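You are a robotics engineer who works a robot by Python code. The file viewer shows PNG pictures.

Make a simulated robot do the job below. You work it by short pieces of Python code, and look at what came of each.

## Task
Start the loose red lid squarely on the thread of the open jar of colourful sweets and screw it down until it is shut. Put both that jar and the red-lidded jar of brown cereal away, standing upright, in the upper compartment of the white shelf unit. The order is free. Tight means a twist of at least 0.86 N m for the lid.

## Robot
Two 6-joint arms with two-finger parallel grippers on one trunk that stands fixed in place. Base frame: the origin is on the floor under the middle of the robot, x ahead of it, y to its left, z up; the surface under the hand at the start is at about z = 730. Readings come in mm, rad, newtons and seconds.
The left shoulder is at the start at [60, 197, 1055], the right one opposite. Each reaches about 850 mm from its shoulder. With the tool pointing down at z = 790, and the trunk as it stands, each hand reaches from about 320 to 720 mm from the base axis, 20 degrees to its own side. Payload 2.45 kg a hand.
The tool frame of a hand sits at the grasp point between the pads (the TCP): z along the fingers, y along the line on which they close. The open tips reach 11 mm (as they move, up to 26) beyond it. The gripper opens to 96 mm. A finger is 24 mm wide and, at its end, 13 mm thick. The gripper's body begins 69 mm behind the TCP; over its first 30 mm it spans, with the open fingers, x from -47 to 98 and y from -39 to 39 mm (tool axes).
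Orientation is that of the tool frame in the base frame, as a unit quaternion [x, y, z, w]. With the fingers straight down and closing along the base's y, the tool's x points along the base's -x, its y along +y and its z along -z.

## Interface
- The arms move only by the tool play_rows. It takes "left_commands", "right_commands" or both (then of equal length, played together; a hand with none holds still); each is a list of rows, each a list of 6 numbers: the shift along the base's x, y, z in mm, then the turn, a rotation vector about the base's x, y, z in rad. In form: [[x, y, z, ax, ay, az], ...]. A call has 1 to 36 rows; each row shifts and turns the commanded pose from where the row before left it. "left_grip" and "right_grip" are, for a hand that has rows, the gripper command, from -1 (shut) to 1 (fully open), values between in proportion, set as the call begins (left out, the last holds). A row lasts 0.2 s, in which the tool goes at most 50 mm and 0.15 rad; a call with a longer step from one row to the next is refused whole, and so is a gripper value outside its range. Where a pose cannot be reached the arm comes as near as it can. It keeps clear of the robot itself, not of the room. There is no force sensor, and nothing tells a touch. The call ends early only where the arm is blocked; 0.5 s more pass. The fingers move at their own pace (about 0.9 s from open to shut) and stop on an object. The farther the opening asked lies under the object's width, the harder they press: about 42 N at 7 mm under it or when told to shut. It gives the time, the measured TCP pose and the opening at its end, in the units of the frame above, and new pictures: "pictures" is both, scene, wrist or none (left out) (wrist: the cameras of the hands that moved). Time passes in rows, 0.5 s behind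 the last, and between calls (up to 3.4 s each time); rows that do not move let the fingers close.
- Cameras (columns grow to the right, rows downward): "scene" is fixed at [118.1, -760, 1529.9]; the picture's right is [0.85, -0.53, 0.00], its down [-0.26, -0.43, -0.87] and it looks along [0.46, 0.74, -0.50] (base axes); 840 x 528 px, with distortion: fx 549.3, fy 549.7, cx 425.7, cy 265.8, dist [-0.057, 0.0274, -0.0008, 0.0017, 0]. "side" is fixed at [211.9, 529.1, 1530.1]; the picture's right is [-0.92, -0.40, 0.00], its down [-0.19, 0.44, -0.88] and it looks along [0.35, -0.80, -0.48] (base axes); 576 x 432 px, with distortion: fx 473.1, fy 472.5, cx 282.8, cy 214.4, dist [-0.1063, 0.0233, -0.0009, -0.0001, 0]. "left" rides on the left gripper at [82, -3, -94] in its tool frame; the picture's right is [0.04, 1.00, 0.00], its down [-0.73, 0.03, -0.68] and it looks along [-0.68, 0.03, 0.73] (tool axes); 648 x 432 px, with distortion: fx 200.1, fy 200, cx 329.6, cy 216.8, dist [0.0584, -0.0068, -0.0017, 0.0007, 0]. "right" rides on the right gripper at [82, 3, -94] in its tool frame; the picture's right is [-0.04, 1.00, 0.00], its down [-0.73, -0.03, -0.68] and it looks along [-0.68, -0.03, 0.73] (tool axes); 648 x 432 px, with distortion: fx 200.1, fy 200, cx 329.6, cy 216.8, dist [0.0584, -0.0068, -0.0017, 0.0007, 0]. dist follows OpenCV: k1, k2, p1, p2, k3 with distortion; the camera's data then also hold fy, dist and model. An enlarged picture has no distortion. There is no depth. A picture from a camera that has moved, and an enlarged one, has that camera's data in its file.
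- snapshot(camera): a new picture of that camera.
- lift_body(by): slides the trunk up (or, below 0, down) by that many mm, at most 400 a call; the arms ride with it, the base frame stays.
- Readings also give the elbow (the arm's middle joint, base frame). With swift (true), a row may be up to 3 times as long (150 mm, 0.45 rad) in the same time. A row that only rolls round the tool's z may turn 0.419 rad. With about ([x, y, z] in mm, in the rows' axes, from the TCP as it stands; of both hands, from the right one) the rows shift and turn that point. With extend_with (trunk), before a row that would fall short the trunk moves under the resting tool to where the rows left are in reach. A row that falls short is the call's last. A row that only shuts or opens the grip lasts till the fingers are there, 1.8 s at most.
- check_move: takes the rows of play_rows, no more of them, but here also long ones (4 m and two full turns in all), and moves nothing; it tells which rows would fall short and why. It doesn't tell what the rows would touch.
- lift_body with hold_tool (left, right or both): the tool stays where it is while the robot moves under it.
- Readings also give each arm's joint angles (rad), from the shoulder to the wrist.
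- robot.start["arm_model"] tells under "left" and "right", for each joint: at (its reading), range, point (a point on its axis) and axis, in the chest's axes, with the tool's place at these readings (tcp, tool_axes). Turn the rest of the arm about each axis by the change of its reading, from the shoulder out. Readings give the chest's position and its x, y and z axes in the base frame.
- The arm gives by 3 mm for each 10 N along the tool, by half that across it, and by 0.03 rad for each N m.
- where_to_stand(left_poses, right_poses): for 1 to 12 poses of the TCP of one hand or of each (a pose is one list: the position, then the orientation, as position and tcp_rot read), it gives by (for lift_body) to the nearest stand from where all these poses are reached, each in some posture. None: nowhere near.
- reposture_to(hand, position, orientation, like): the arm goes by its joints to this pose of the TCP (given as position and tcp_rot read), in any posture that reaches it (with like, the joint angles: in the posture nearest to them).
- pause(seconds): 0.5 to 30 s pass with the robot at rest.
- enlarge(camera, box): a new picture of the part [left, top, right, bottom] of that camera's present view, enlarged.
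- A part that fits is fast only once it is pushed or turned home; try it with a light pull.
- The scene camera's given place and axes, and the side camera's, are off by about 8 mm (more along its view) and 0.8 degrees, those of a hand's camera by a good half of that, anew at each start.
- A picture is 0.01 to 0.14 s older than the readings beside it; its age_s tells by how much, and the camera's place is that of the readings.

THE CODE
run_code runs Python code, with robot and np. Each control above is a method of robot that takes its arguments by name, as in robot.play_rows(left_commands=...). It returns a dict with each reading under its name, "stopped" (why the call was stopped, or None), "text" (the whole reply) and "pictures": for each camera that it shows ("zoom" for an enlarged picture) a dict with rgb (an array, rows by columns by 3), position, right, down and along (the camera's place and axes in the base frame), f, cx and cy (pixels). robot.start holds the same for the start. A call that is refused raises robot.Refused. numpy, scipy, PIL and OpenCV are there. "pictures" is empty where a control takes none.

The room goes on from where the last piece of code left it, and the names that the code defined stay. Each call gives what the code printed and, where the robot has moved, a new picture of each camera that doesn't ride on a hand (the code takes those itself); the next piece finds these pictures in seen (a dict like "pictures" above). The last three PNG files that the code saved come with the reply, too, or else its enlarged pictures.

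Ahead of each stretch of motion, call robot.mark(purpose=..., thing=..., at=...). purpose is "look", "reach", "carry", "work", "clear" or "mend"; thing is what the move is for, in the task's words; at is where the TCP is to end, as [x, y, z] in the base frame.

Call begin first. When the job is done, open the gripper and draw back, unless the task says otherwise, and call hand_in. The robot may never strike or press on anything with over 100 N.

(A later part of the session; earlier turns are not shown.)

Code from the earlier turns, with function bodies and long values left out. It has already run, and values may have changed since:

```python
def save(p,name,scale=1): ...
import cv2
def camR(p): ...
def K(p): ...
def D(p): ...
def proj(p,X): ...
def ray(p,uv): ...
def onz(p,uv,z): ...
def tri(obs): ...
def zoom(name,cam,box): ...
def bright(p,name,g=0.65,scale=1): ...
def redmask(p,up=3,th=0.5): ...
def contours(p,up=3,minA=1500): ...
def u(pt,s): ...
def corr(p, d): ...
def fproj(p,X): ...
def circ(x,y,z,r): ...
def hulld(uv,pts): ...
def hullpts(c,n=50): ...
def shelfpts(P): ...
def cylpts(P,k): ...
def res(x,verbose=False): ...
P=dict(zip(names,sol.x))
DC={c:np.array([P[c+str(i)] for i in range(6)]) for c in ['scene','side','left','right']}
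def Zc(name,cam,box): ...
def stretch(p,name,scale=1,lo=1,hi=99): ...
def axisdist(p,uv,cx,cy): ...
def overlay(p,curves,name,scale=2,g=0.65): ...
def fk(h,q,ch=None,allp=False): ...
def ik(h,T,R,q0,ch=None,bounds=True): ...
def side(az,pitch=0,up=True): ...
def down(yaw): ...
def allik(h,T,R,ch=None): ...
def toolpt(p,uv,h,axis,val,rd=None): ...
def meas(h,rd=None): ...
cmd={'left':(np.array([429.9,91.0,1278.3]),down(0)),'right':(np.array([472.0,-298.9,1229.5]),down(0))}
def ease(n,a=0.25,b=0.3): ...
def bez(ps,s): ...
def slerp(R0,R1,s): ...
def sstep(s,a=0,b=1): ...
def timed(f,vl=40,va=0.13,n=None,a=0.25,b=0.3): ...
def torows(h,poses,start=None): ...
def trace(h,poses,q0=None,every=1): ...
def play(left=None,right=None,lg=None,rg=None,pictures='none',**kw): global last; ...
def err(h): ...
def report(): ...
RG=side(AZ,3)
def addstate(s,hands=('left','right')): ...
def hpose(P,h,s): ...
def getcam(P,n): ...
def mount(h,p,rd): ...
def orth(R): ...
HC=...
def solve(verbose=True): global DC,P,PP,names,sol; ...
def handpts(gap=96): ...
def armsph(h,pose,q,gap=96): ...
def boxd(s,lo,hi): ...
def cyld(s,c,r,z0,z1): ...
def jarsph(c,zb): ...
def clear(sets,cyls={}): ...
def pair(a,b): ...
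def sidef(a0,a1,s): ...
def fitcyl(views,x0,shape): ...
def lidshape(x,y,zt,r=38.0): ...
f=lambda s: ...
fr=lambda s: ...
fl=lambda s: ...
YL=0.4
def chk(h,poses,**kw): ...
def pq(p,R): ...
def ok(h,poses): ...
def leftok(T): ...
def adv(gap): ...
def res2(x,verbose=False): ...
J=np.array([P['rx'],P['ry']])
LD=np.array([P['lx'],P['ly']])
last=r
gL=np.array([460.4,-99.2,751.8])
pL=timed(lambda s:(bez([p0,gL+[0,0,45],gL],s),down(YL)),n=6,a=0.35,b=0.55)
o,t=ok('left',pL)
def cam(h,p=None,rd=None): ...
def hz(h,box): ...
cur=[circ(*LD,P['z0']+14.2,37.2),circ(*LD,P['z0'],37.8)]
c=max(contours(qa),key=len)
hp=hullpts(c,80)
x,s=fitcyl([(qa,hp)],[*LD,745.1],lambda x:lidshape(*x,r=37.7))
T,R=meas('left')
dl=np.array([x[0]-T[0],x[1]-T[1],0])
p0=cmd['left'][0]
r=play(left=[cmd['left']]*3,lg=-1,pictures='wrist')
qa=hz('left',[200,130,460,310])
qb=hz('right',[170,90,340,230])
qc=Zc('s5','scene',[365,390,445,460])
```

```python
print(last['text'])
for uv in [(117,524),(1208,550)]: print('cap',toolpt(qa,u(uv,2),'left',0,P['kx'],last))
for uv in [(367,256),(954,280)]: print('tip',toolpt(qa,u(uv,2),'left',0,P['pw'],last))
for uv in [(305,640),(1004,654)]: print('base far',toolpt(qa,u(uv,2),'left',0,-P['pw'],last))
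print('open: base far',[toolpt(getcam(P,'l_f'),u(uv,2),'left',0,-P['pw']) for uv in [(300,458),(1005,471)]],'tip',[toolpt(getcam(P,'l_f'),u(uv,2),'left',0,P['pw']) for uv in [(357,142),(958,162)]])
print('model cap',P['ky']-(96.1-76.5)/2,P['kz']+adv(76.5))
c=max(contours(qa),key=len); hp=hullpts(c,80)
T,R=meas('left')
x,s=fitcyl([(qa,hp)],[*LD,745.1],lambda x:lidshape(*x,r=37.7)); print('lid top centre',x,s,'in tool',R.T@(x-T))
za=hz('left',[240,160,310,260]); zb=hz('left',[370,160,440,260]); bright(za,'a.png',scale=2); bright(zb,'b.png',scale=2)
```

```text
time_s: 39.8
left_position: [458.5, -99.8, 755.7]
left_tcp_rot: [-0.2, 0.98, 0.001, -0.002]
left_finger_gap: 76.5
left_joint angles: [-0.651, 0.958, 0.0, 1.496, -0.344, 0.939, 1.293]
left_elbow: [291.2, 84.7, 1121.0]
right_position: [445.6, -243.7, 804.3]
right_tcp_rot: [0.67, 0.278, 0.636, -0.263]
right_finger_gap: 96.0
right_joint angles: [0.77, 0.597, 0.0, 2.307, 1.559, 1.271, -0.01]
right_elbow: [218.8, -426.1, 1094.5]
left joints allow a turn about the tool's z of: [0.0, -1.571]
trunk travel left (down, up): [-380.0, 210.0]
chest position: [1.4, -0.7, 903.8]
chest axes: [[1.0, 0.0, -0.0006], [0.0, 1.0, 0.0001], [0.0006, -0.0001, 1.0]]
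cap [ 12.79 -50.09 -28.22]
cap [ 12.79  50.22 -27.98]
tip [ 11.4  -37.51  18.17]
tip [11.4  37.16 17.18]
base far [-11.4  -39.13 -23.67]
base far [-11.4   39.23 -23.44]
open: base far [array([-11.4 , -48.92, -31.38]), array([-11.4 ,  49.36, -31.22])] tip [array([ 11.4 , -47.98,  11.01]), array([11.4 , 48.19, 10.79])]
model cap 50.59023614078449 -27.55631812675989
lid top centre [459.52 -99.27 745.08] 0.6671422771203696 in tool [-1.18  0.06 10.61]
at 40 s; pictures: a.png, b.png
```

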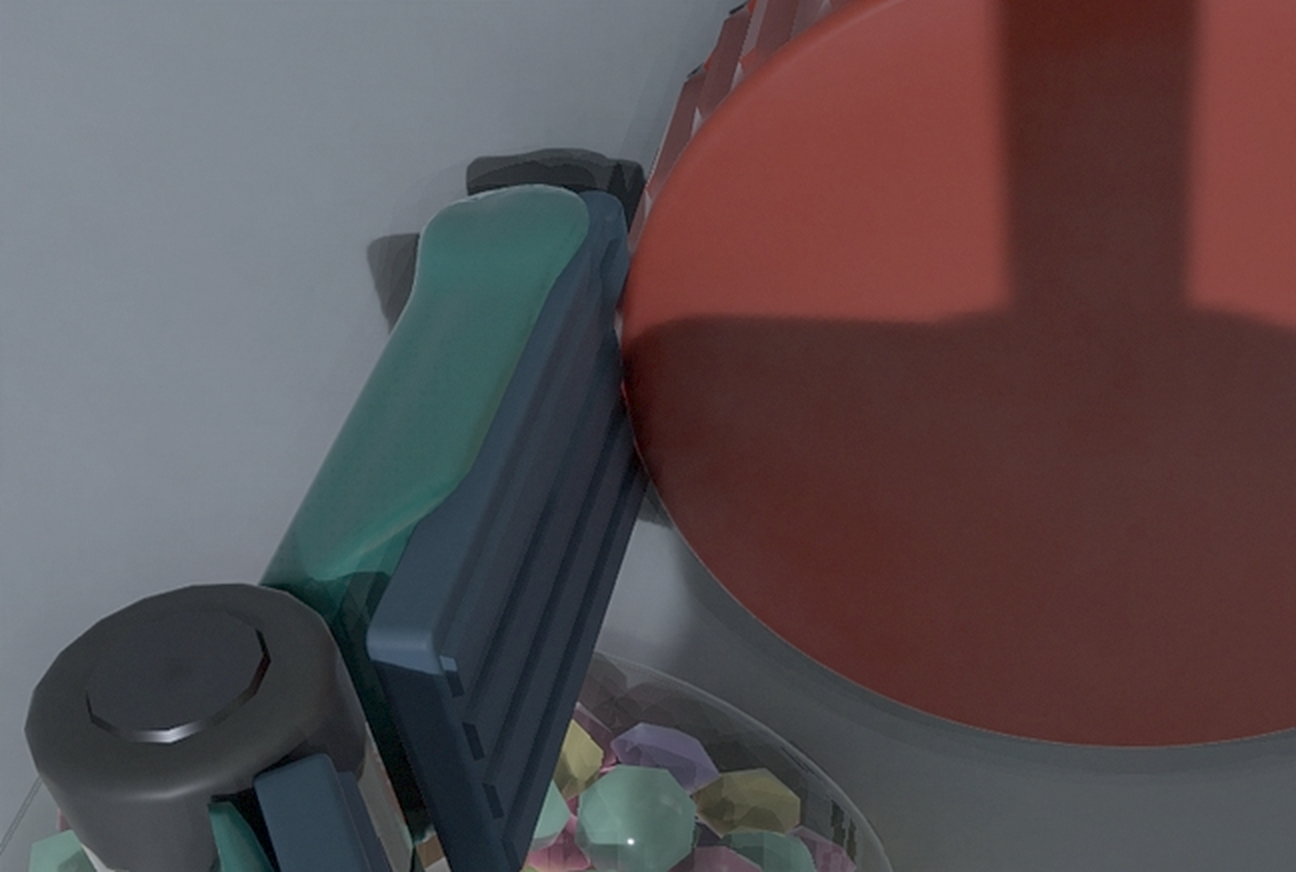

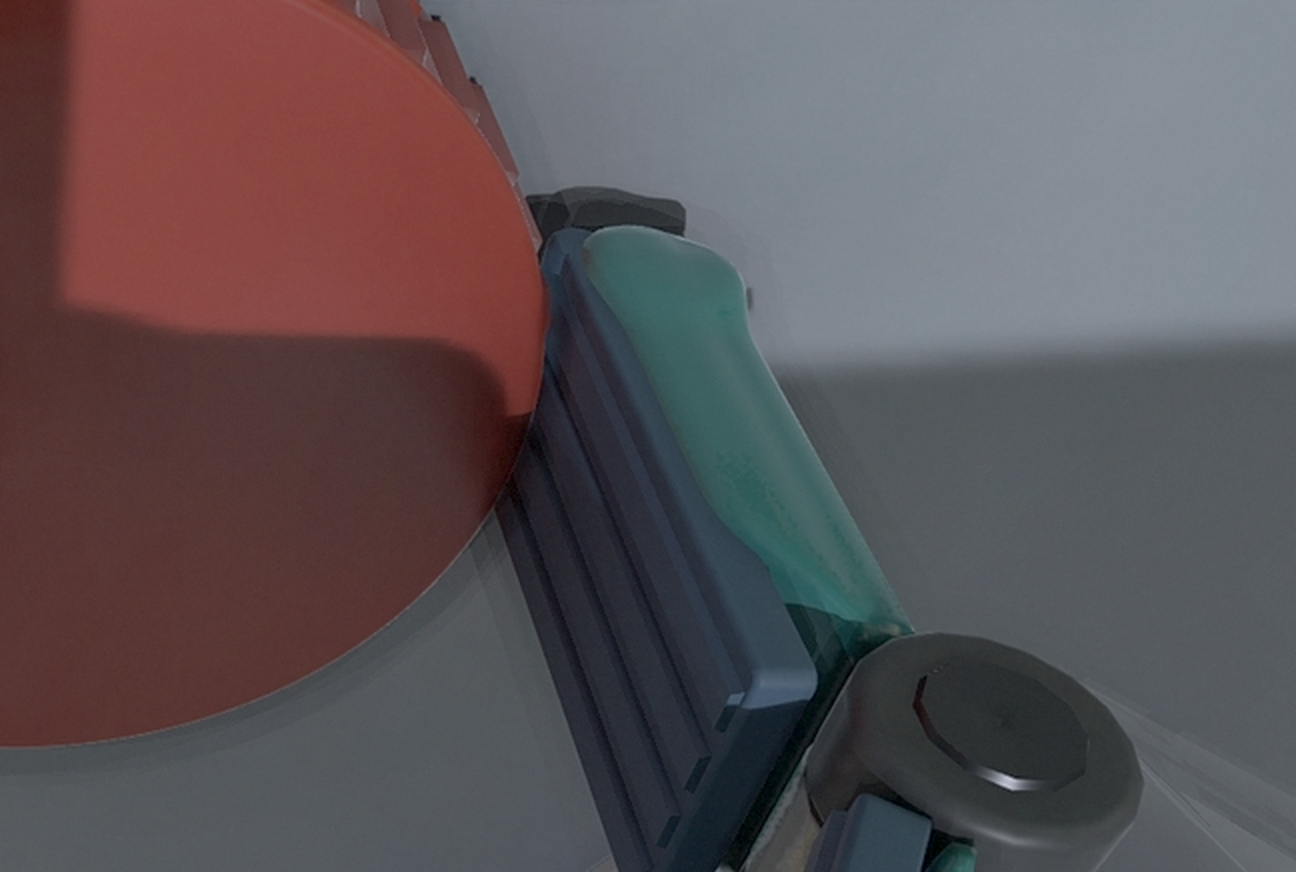

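```python
LT=np.array([-1.2,0.05,10.6]); refL=qa
W=np.array([478.,-84.]); hov=np.r_[W,903.]
p0=cmd['left'][0]
f=lambda s:(bez([p0,p0+[0,2,70],[466,-86,870],hov],s),down(YL+0.3*sstep(s,0.6,1.3)/sstep(1,0.6,1.3)))
pL=timed(f,vl=34,a=0.3,b=0.4); ql=trace('left',pL,every=1)
Al=[armsph('left',p,q,76.5) for p,q in zip(pL,ql)]; cy={'sweets':(J,44.5,731,830),'neck':(J,37.6,731,857)}
print(clear(Al,cy)); o,t=ok('left',pL); print(t); assert o
robot.mark(purpose='carry',thing='loose red lid',at=[float(v) for v in hov])
r=play(left=pL,pictures='wrist'); print(r['text'])
qa=hz('left',[200,130,460,310]); bright(qa,'a.png',scale=2); qb=hz('right',[170,0,440,200]); overlay(qb,[circ(*J,P['rz'],37.6)],'b.png')
```

```text
0 [461. -99. 757.] [-0.65  0.95  1.5  -0.35  0.93  1.29] dq 0.01 err 0.0 elb [ 295.   87. 1121.] wr [461. -99. 979.]
1 [461. -98. 780.] [-0.66  0.92  1.48 -0.33  0.99  1.27] dq 0.05 err 0.0 elb [ 288.   92. 1131.] wr [ 461.  -98. 1002.]
2 [463. -95. 810.] [-0.67  0.87  1.45 -0.31  1.06  1.26] dq 0.07 err 0.0 elb [ 280.   98. 1141.] wr [ 463.  -95. 1031.]
3 [465. -92. 840.] [-0.68  0.84  1.4  -0.3   1.14  1.23] dq 0.08 err 0.0 elb [ 274.  104. 1149.] wr [ 465.  -92. 1061.]
4 [469. -88. 867.] [-0.68  0.82  1.34 -0.29  1.22  1.24] dq 0.08 err 0.0 elb [ 269.  108. 1155.] wr [ 469.  -88. 1089.]
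5 [472. -86. 884.] [-0.68  0.81  1.3  -0.28  1.27  1.32] dq 0.08 err 0.0 elb [ 268.  109. 1156.] wr [ 472.  -86. 1105.]
6 [475. -85. 894.] [-0.68  0.81  1.26 -0.28  1.31  1.4 ] dq 0.08 err 0.0 elb [ 267.  110. 1157.] wr [ 475.  -85. 1116.]
7 [477. -84. 901.] [-0.68  0.81  1.24 -0.28  1.33  1.46] dq 0.06 err 0.0 elb [ 268.  109. 1156.] wr [ 477.  -84. 1122.]
8 [478. -84. 903.] [-0.68  0.81  1.23 -0.28  1.34  1.48] dq 0.02 err 0.0 elb [ 268.  109. 1156.] wr [ 478.  -84. 1125.]
{'table': 7, 'tray': 18, 'sweets': 17, 'neck': 21}
every row is in reach
t 41.9 stopped None chest [1.4, -0.8, 903.9]
  left [478.7, -85.4, 909.5] gap 76.5 dp [ 0.7 -1.4  6.5] dr(mrad) [ 1. -2. -2.] q [-0.689, 0.808, 0.0, 1.203, -0.278, 1.367, 1.477]
  right [445.6, -243.8, 804.3] gap 96.0 dp [-0.2  0.5  0.1] dr(mrad) [-1. -1.  0.] q [0.77, 0.597, 0.0, 2.307, 1.559, 1.271, -0.01]
time_s: 41.9
left_position: [478.7, -85.4, 909.5]
left_tcp_rot: [-0.342, 0.94, 0.0, 0.001]
left_finger_gap: 76.5
left_joint angles: [-0.689, 0.808, 0.0, 1.203, -0.278, 1.367, 1.477]
left_elbow: [264.8, 109.2, 1157.5]
right_position: [445.6, -243.8, 804.3]
right_tcp_rot: [0.67, 0.278, 0.636, -0.263]
right_finger_gap: 96.0
right_joint angles: [0.77, 0.597, 0.0, 2.307, 1.559, 1.271, -0.01]
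right_elbow: [218.8, -426.1, 1094.5]
left joints allow a turn about the tool's z of: [4.363, -1.396]
trunk travel left (down, up): [-380.0, 210.0]
chest position: [1.4, -0.8, 903.9]
chest axes: [[1.0, 0.0, -0.0006], [0.0, 1.0, 0.0002], [0.0006, -0.0002, 1.0]]
at 42 s; pictures: scene, side, a.png, b.png
```

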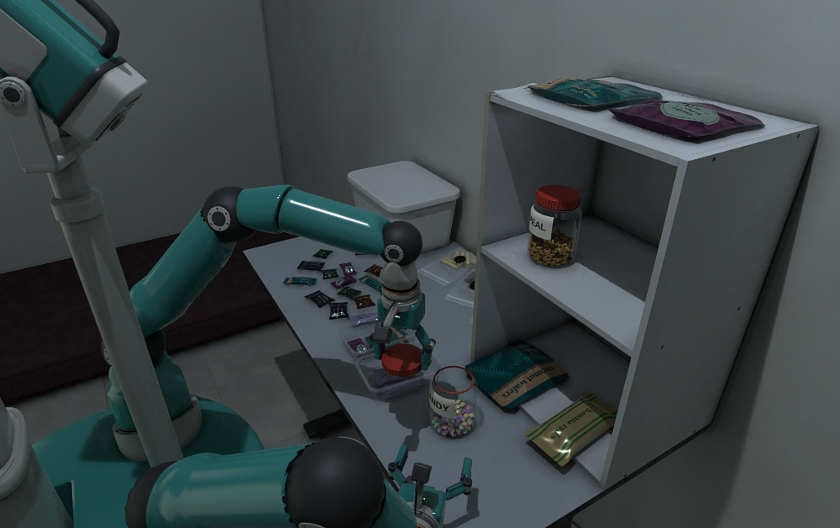

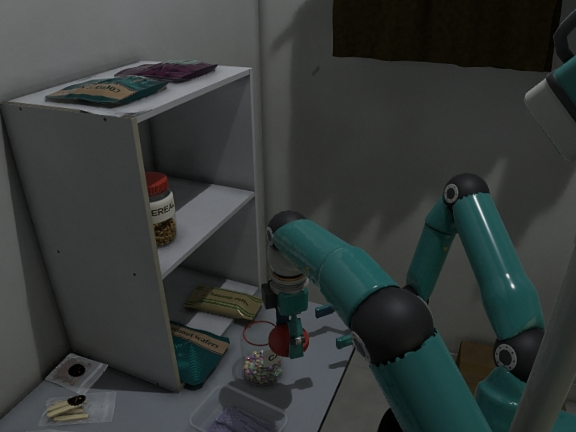

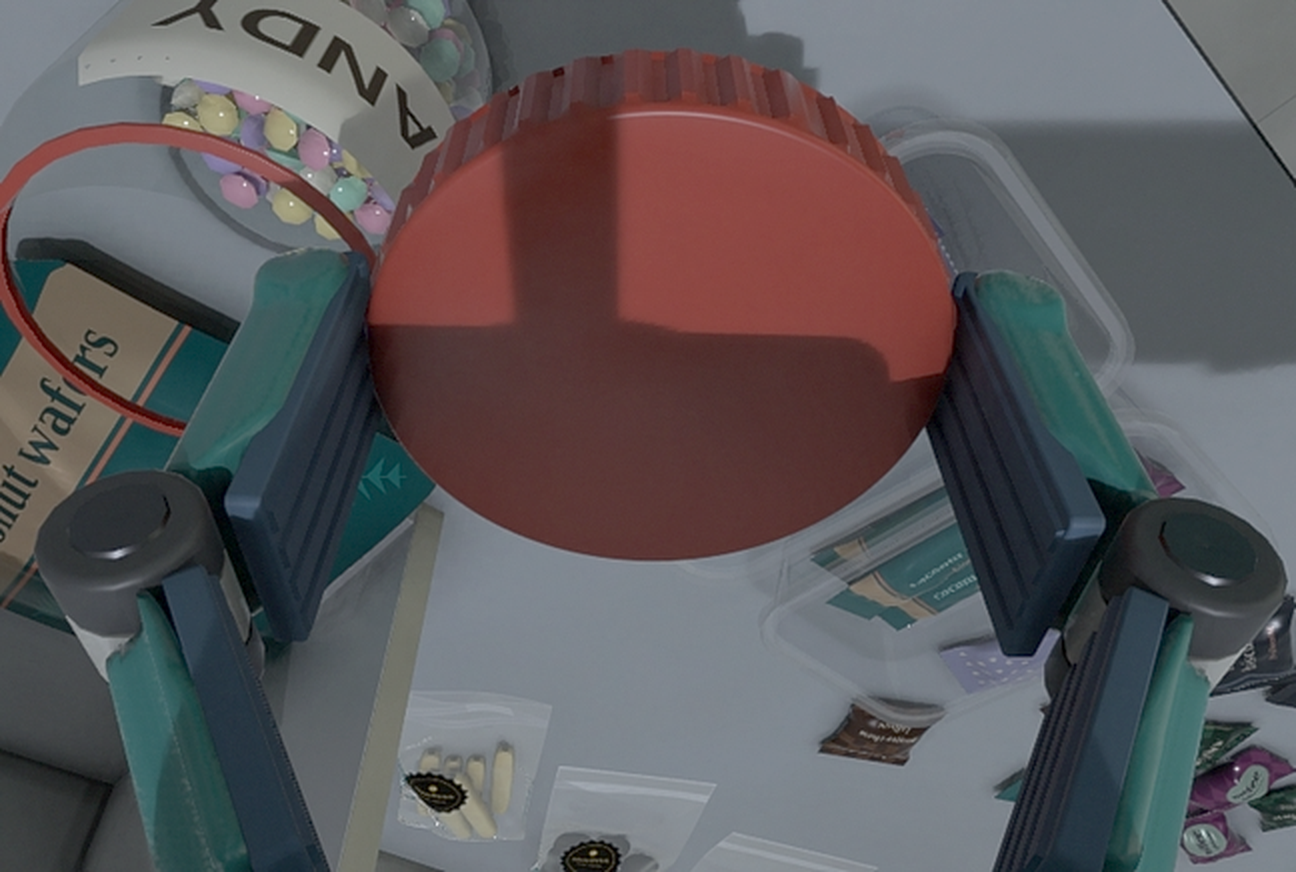

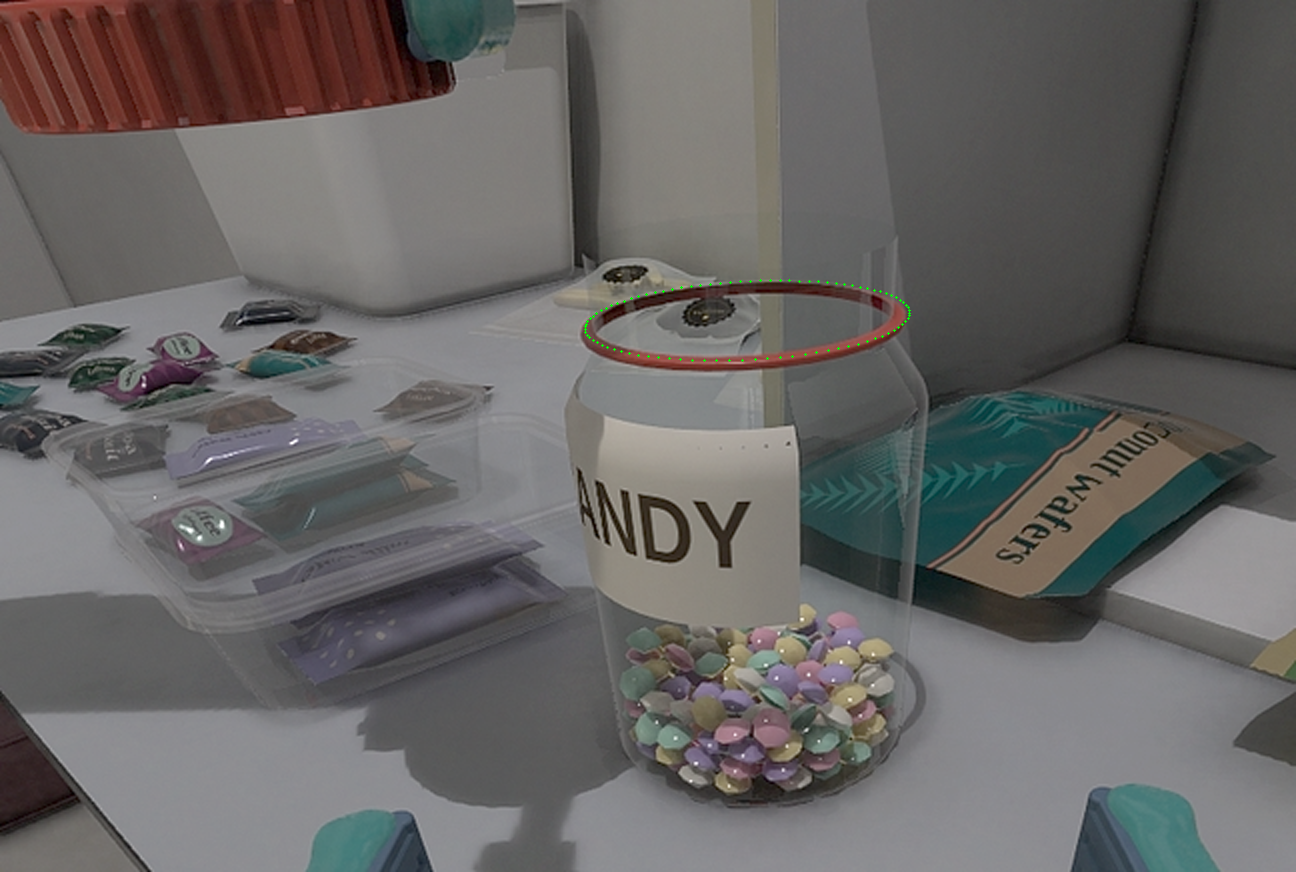

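```python
cmd['left']=(np.array([478.4,-85.2,909.7]),down(0.7))
gJ=np.r_[J,794.5]+RG[:,2]*4; p0=cmd['right'][0]; pl0=cmd['left'][0]
pR=timed(lambda s:(p0+(gJ-p0)*s,RG),n=9,a=0.3,b=0.6)
pL=[(pl0,down(0.7+1.4*s)) for s in ease(9,0.35,0.35)]
qr=trace('right',pR,every=0); ql=trace('left',pL,every=0); print(ql[-1])
Ar=[armsph('right',p,q) for p,q in zip(pR,qr)]; Al=[armsph('left',p,q,76.5) for p,q in zip(pL,ql)]
print('R',clear(Ar,cy),'L',clear(Al,cy),'pair',[int(pair(a,b)) for a,b in zip(Ar,Al)])
t=robot.check_move(left_commands=torows('left',pL),right_commands=torows('right',pR))['text']; print(t); assert 'every row' in t
robot.mark(purpose='reach',thing='open jar of colourful sweets',at=[float(v) for v in gJ])
r=play(left=pL,right=pR); print([l for l in r['text'].split('\n') if 'reach' in l])
e=err('right')[0]; assert np.abs(e).max()<3
r=play(right=[cmd['right']]*3,rg=-1,pictures='wrist')
qb=hz('right',[150,0,510,300]); overlay(qb,[circ(*J,P['rz'],37.6),circ(*J,857,34.5)],'a.png')
qc=Zc('s5','scene',[360,310,520,480]); bright(qc,'b.png',scale=1.5)
```

```text
[-0.69  0.81  0.    1.2  -0.27  1.36  2.87]
R {'table': 20, 'tray': 57, 'bags': 27, 'sweets': 3, 'neck': 10} L {'sweets': 61, 'neck': 35} pair [132, 121, 110, 99, 91, 86, 85, 76, 73]
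every row is in reach
t 44.1 stopped None chest [1.5, -0.6, 903.9]
  left [477.3, -83.6, 909.3] gap 76.5 dp [-1.1  1.6 -0.4] dr(mrad) [-2.  4.  2.] q [-0.686, 0.806, 0.0, 1.201, -0.271, 1.37, 2.873]
  right [563.4, -126.2, 795.8] gap 96.0 dp [0.6 0.5 1.5] dr(mrad) [-1. -1.  0.] q [0.319, 0.799, 0.0, 2.112, 2.007, 1.171, -0.04]
[]
t 45.5 stopped None chest [1.5, -0.6, 903.9]
  left [477.2, -83.6, 909.4] gap 76.5 dp [-1.2  1.6 -0.3] dr(mrad) [-1.  3. -3.] q [-0.686, 0.806, 0.0, 1.201, -0.271, 1.37, 2.871]
  right [563.7, -126.5, 795.9] gap 85.9 dp [0.9 0.2 1.6] dr(mrad) [-0.  1. -2.] q [0.319, 0.799, 0.0, 2.112, 2.007, 1.169, -0.037]
at 46 s; pictures: scene, side, a.png, b.png
```

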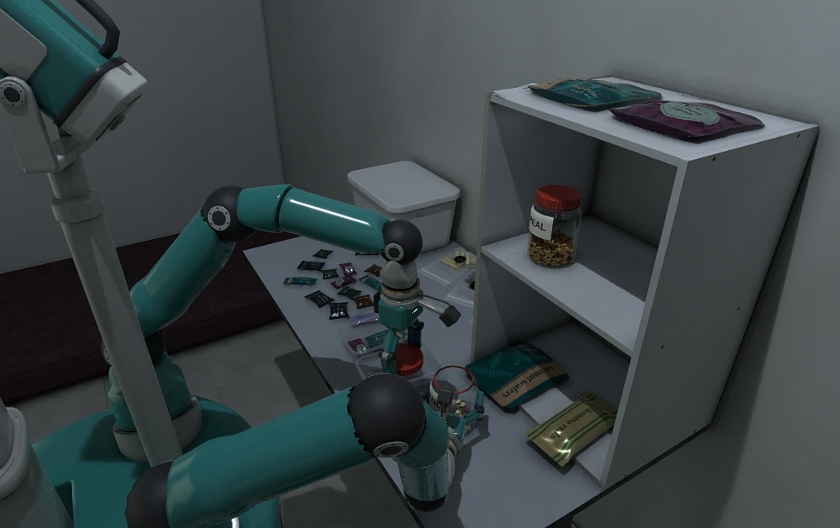

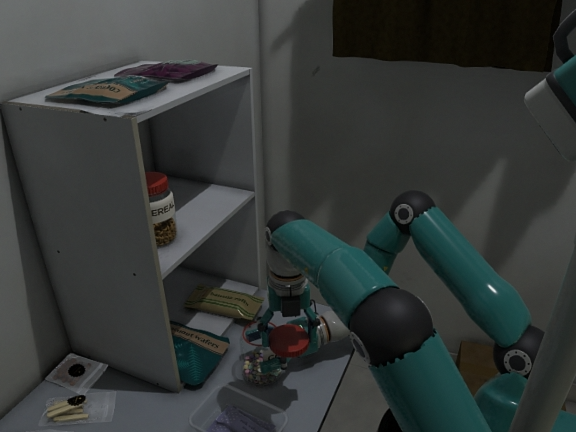

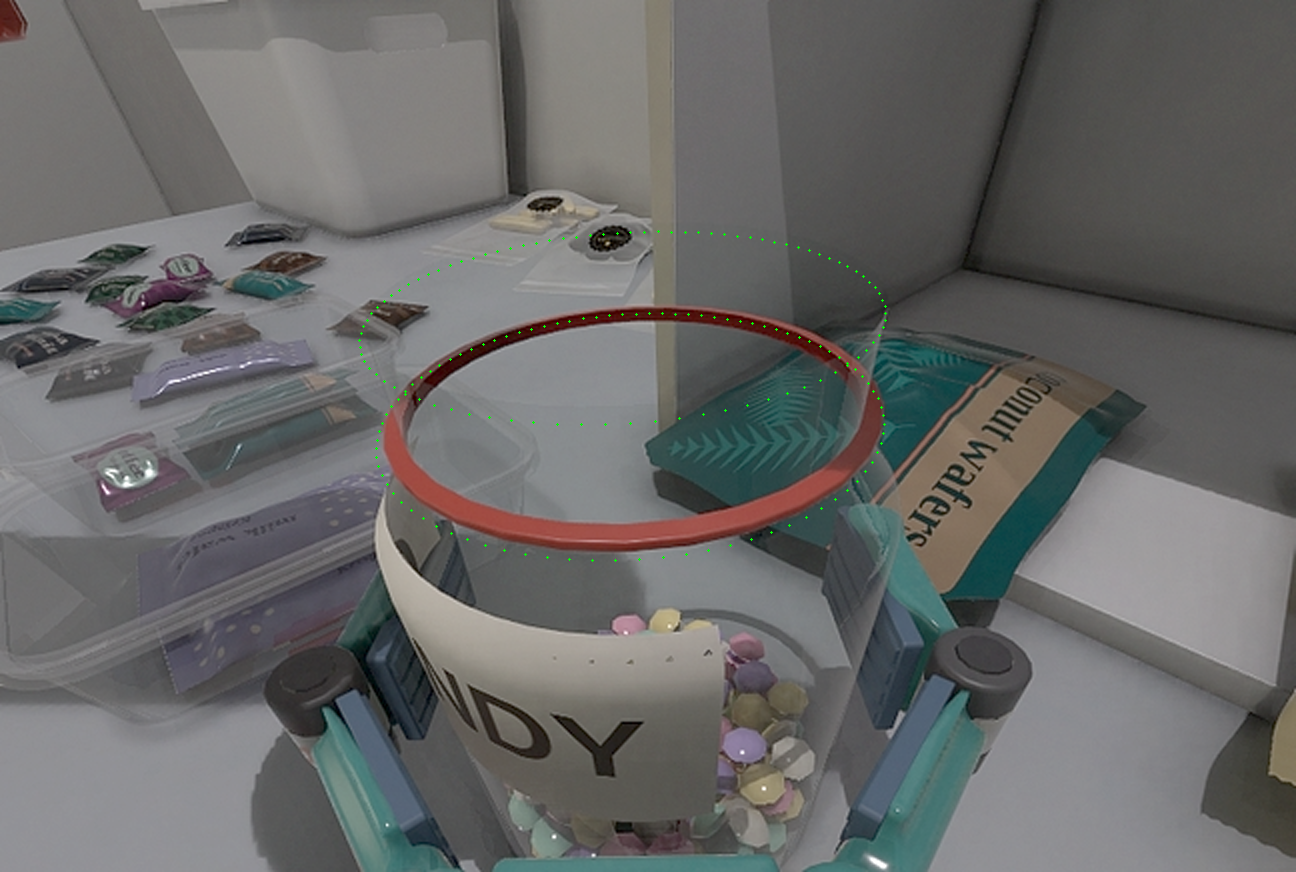

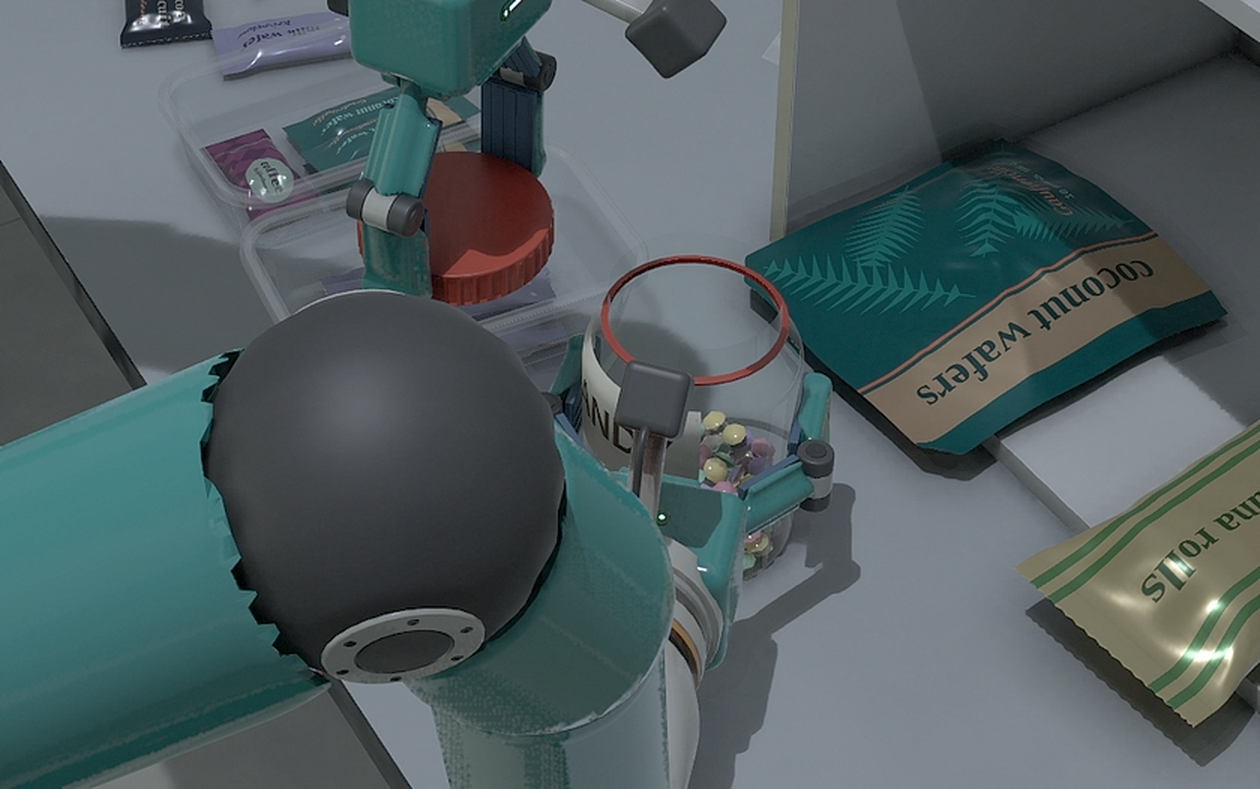

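```python
def ringshape(x,y,z,r=37.6): return np.vstack([circ(x,y,z,r-0.4),circ(x,y,z-0.7,r),circ(x,y,z-1.4,r-0.4)])
def fitring(p,x0):
    cs=contours(p,minA=300); c=np.vstack(cs); d=hulld(fproj(p,ringshape(*x0)),c); c=c[np.abs(d)<12]
    return fitcyl([(p,hullpts(c,80))],x0,lambda x:ringshape(*x))
x,s=fitring(qb,[*J,842.4]); T,R=meas('right'); JT=R.T@(x-T); print(x,s,JT); refJ=qb
W=np.array([477.,-83.]); R55=side(55,3)
p0=cmd['right'][0]; off=(R55@JT)[:2]; gW=np.r_[W-off,p0[2]]
f=lambda s:(p0+(gW-p0)*sstep(s,0.05,0.95)+np.array([0,0,6.])*min(1,np.sin(np.pi*s)*2.2),sidef(45,55,sstep(s,0.05,0.95)))
pR=[f(s) for s in np.linspace(0,1,11)[1:]]; qr=trace('right',pR,every=3)
Ar=[armsph('right',p,q,86) for p,q in zip(pR,qr)]; Jr=[jarsph((p[0]+p[1]@JT)[:2],p[0][2]-p0[2]+731) for p in pR]; L=armsph('left',cmd['left'],last['left_joint angles'],76.5)
print('R',clear(Ar),'jar',clear(Jr),'pair',[int(pair(a,L)) for a in Ar])
o,t=ok('right',pR); print(t); assert o
robot.mark(purpose='carry',thing='open jar of colourful sweets',at=[float(v) for v in gW])
r=play(right=pR,pictures='wrist'); print([l for l in r['text'].split('\n') if 'reach' in l])
qb=hz('right',[150,0,510,300]); overlay(qb,[circ(*W,P['rz'],37.6),circ(*W,857,34.5)],'a.png')
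qa=hz('left',[200,90,460,310]); overlay(qa,[circ(*W,P['rz'],37.6),circ(*W,857,34.5)],'b.png')
```

```text
[ 561.83 -128.29  843.  ] 0.6501020392954273 [46.9  -0.08 -5.09]
0 [ 562. -126.  798.] [ 0.32  0.79  2.12  2.01  1.17 -0.04] dq 0.01 err 0.0 elb [ 312. -347. 1074.] wr [ 406. -283.  810.]
3 [ 534. -111.  800.] [ 0.31  0.78  2.19  1.97  1.19 -0.08] dq 0.03 err 0.0 elb [ 308. -347. 1079.] wr [ 387. -277.  812.]
6 [494. -90. 800.] [ 0.31  0.76  2.3   1.92  1.21 -0.14] dq 0.03 err 0.0 elb [ 306. -346. 1082.] wr [ 362. -267.  812.]
9 [479. -81. 794.] [ 0.31  0.78  2.33  1.9   1.22 -0.18] dq 0.01 err 0.0 elb [ 309. -347. 1077.] wr [ 352. -262.  806.]
R {'table': 20, 'tray': 18, 'bags': 29} jar {'table': 0, 'tray': 16, 'bags': 33} pair [72, 68, 60, 52, 43, 36, 32, 30, 29, 29]
every row is in reach
t 48.0 stopped None chest [1.5, -0.6, 903.9]
  left [477.2, -83.6, 909.4] gap 76.5 dp [-1.2  1.6 -0.3] dr(mrad) [-1.  3. -3.] q [-0.686, 0.806, 0.0, 1.203, -0.271, 1.37, 2.871]
  right [478.7, -81.6, 794.4] gap 85.9 dp [ 0.1 -0.7  0.1] dr(mrad) [2. 3. 0.] q [0.314, 0.773, 0.0, 2.328, 1.897, 1.223, -0.168]
[]
at 48 s; pictures: scene, side, a.png, b.png
```

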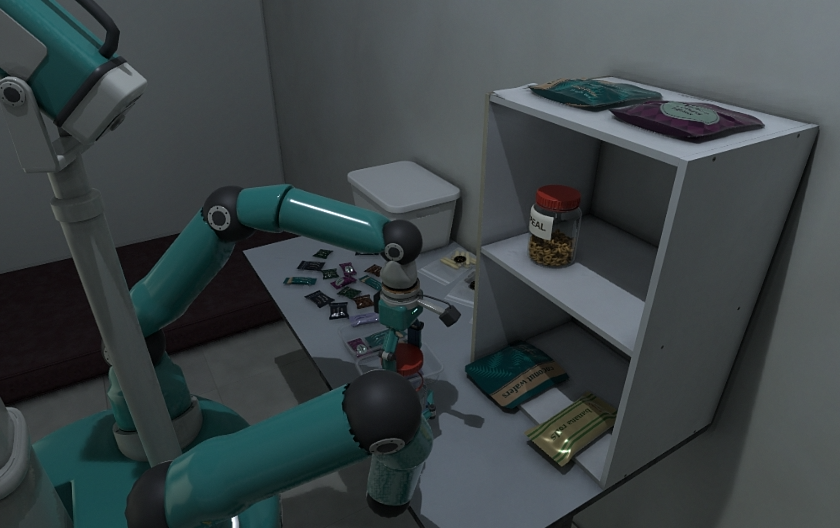

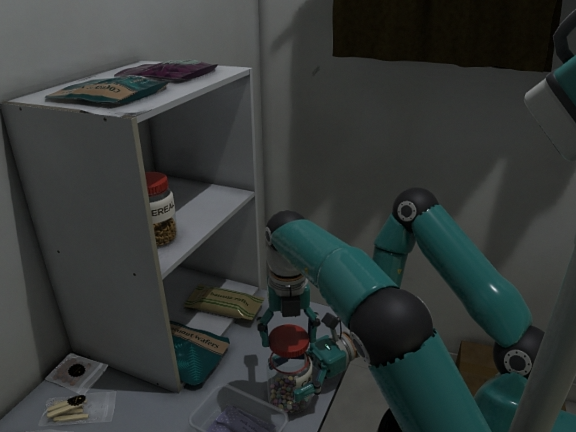

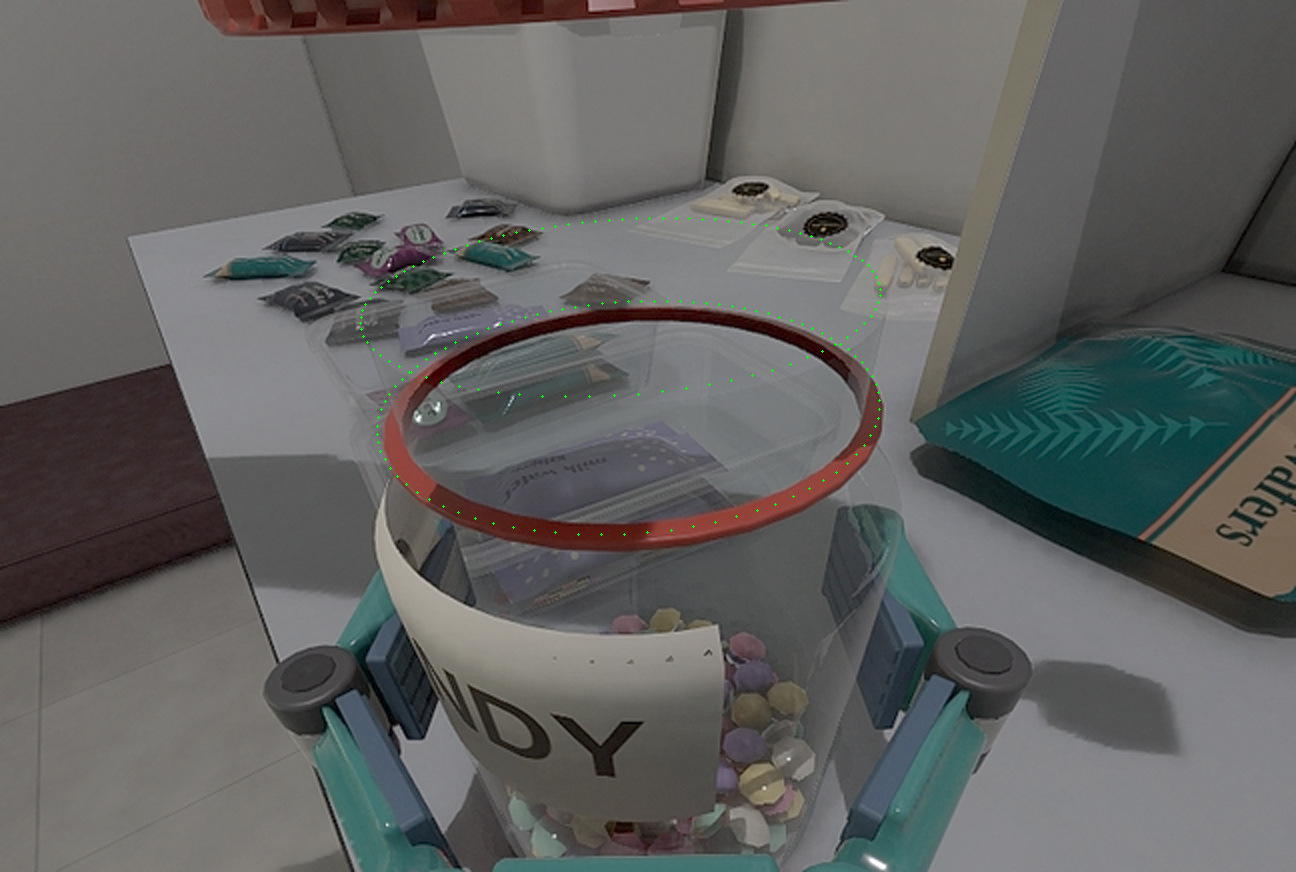

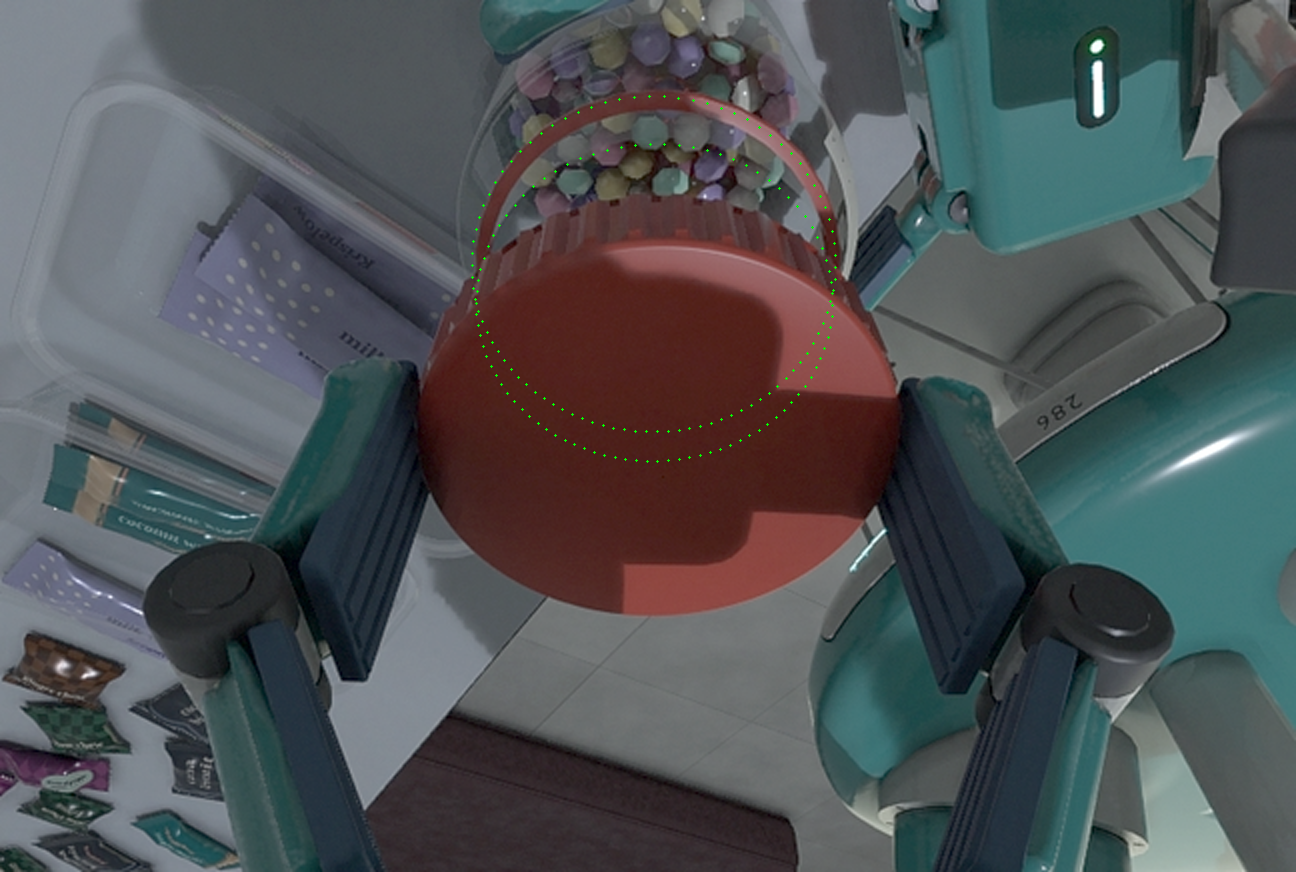

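```python
def lidpose_pts(c,Rl=np.eye(3),r=37.7):
    return (lidshape(0,0,0,r))@Rl.T+c
def align_left(show=True):
    q=hz('left',[250,95,410,260]); T,R=meas('left'); zr=842.4
    allc=np.vstack(contours(q,minA=200))
    lid=lidpose_pts(T+R@LT)
    dl=hulld(fproj(q,lid),allc)
    lp=allc[np.abs(dl)<5]; xl,sl=fitcyl([(q,hullpts(lp,80))],T+R@LT,lambda x:lidpose_pts(x))
    dr=hulld(fproj(q,ringshape(*W,zr)),allc); rp=allc[(dl>4)&(dr>-9)&(dr<9)]
    h=cv2.convexHull(rp.astype(np.float32))[:,0,:].astype(float); rp=rp[hulld(h,rp)>-0.8]
    xr,sr=fitcyl([(q,rp[::3])],W,lambda x:ringshape(*x,zr))
    xr3,sr3=fitcyl([(q,rp[::3])],[*W,zr],lambda x:ringshape(*x))
    print('L cam: lid',xl,round(sl,2),'in tool',R.T@(xl-T),'ring',xr,round(sr,2),'free',xr3,'ring-lid',xr-xl[:2],'in tool',(R.T@np.r_[xr-xl[:2],0])[:2])
    if show: overlay(q,[ringshape(*xr,zr)[90:180],lidpose_pts(xl)[:90],lidpose_pts(xl)[180:]],'a.png')
    return xl,xr
xl,xr=align_left()
x,s=fitring(qb,[*W,842]); T,R=meas('right'); print('R cam ring',x,R.T@(x-T))
qd=Zc('d6','side',[255,315,335,415]); overlay(qd,[ringshape(*xr,842.4)[90:180],lidpose_pts(xl)[:90],lidpose_pts(xl)[180:]],'b.png')
```

```text
L cam: lid [476.67 -82.78 899.1 ] 1.18 in tool [-0.96  0.02 10.3 ] ring [476.56 -84.14] 0.86 free [476.46 -84.02 841.61] ring-lid [-0.12 -1.36] in tool [1.11 0.78]
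R cam ring [477.28 -83.55 841.24] [46.65 -0.2  -4.86]
at 48 s; pictures: a.png, b.png
```

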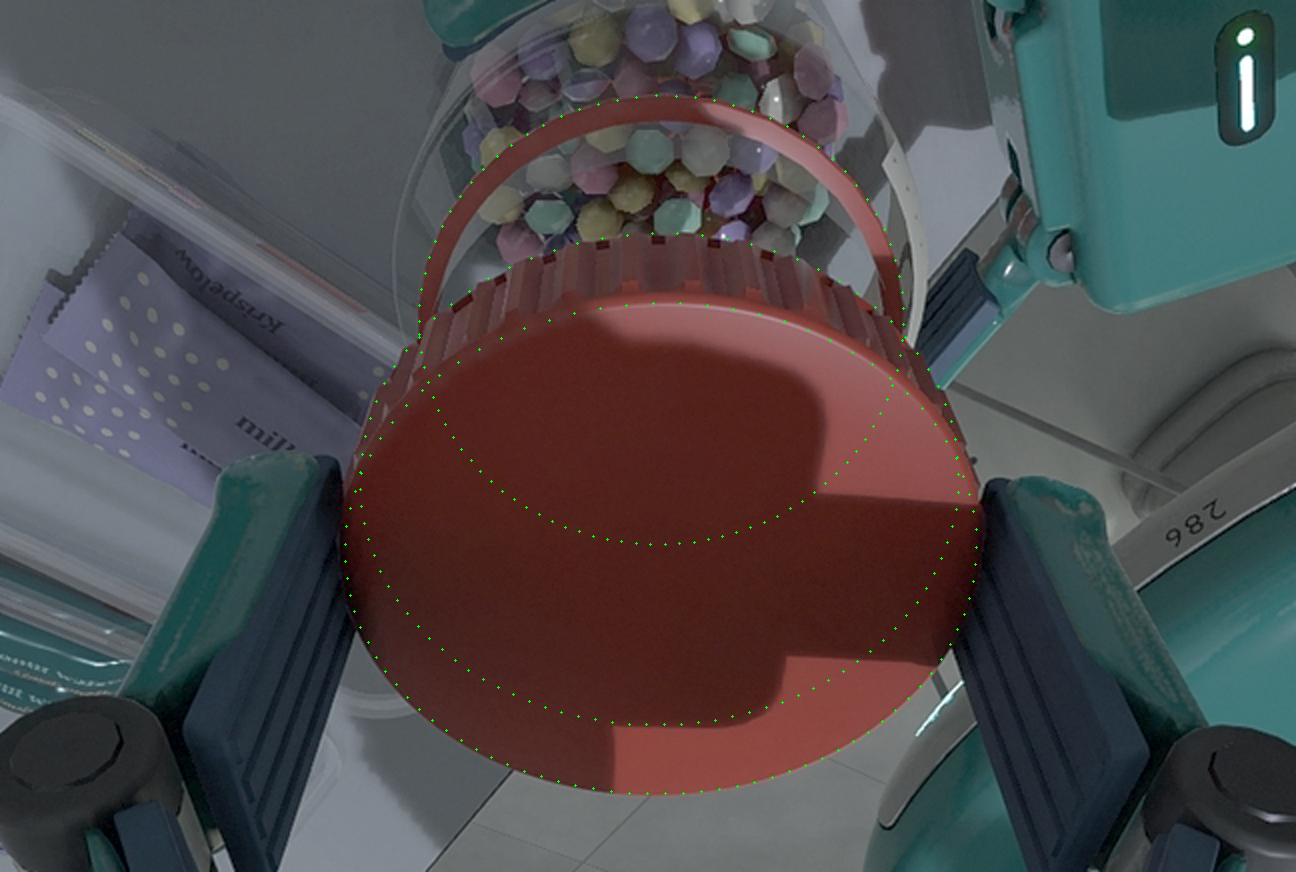

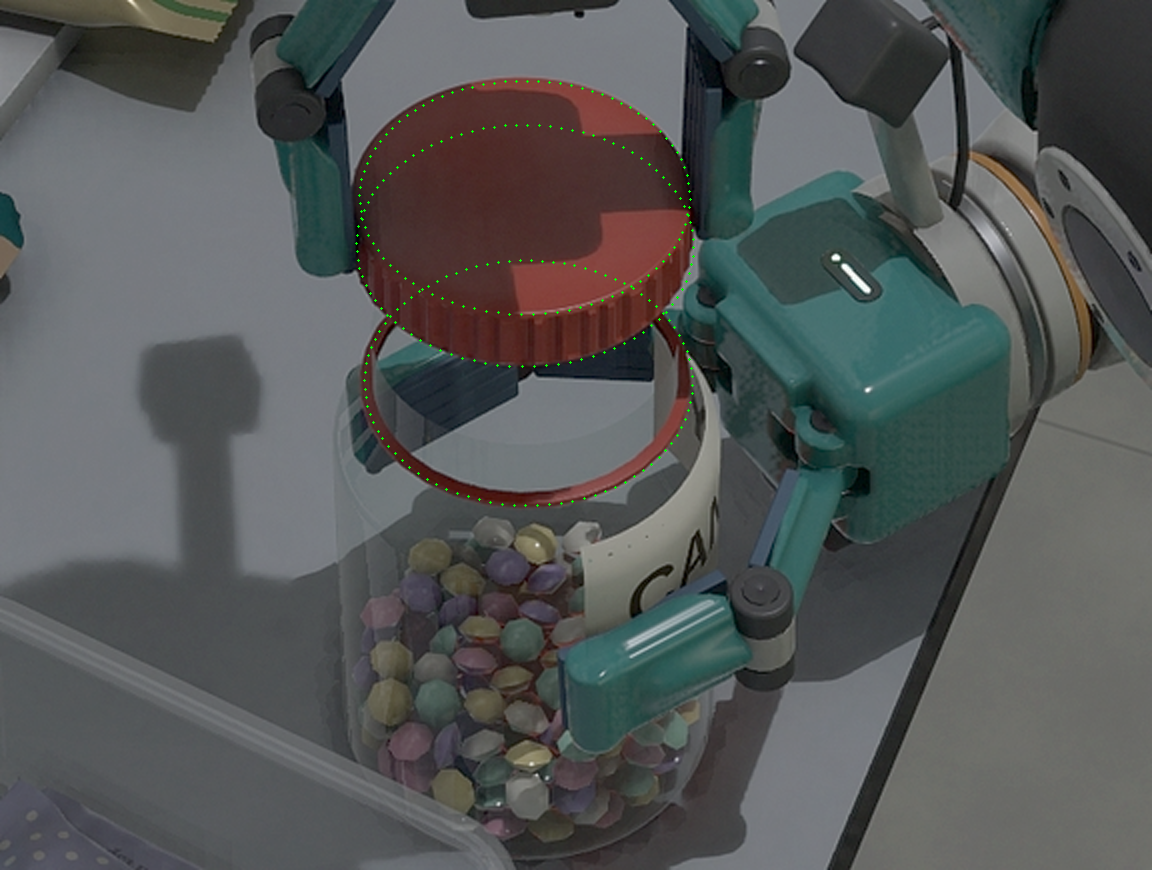

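```python
LT=np.array([-1.05,0.03,10.45]); Y=2.1
p0=cmd['left'][0]; tgt=p0+np.array([-0.2,-1.2,-25.])
robot.mark(purpose='carry',thing='loose red lid',at=[float(tgt[0]),float(tgt[1]),876.])
r=play(left=timed(lambda s:(p0+(tgt-p0)*s,down(Y)),n=4,a=0.3,b=0.6),pictures='wrist'); print([l for l in r['text'].split('\n') if 'reach' in l])
xl,xr=align_left()
qb=hz('right',[170,10,490,220]); x=meas('right')[0]+meas('right')[1]@np.array([46.7,-0.15,-4.95]); print(x)
dx=np.r_[x[:2]-xr,x[2]-842.4]
overlay(qb,[ringshape(*x)[90:180],circ(*x[:2],x[2]+14.5,34.5),lidpose_pts(xl+dx)[:90],lidpose_pts(xl+dx)[180:]],'b.png')
```

```text
t 49.1 stopped None chest [1.6, -0.6, 903.9]
  left [478.3, -85.9, 883.5] gap 76.5 dp [ 0.1  0.5 -1.2] dr(mrad) [-1.  3. -3.] q [-0.675, 0.822, 0.0, 1.26, -0.279, 1.295, 2.883]
  right [479.2, -81.6, 794.4] gap 85.9 dp [ 0.6 -0.7  0.1] dr(mrad) [2. 3. 0.] q [0.314, 0.773, 0.0, 2.327, 1.897, 1.222, -0.166]
[]
L cam: lid [477.8  -85.12 873.23] 1.25 in tool [-0.92  0.01 10.27] ring [477.84 -84.39] 0.56 free [477.65 -84.03 841.08] ring-lid [0.04 0.73] in tool [-0.61 -0.4 ]
[477.78 -83.65 841.3 ]
at 49 s; pictures: scene, side, a.png, b.png
```

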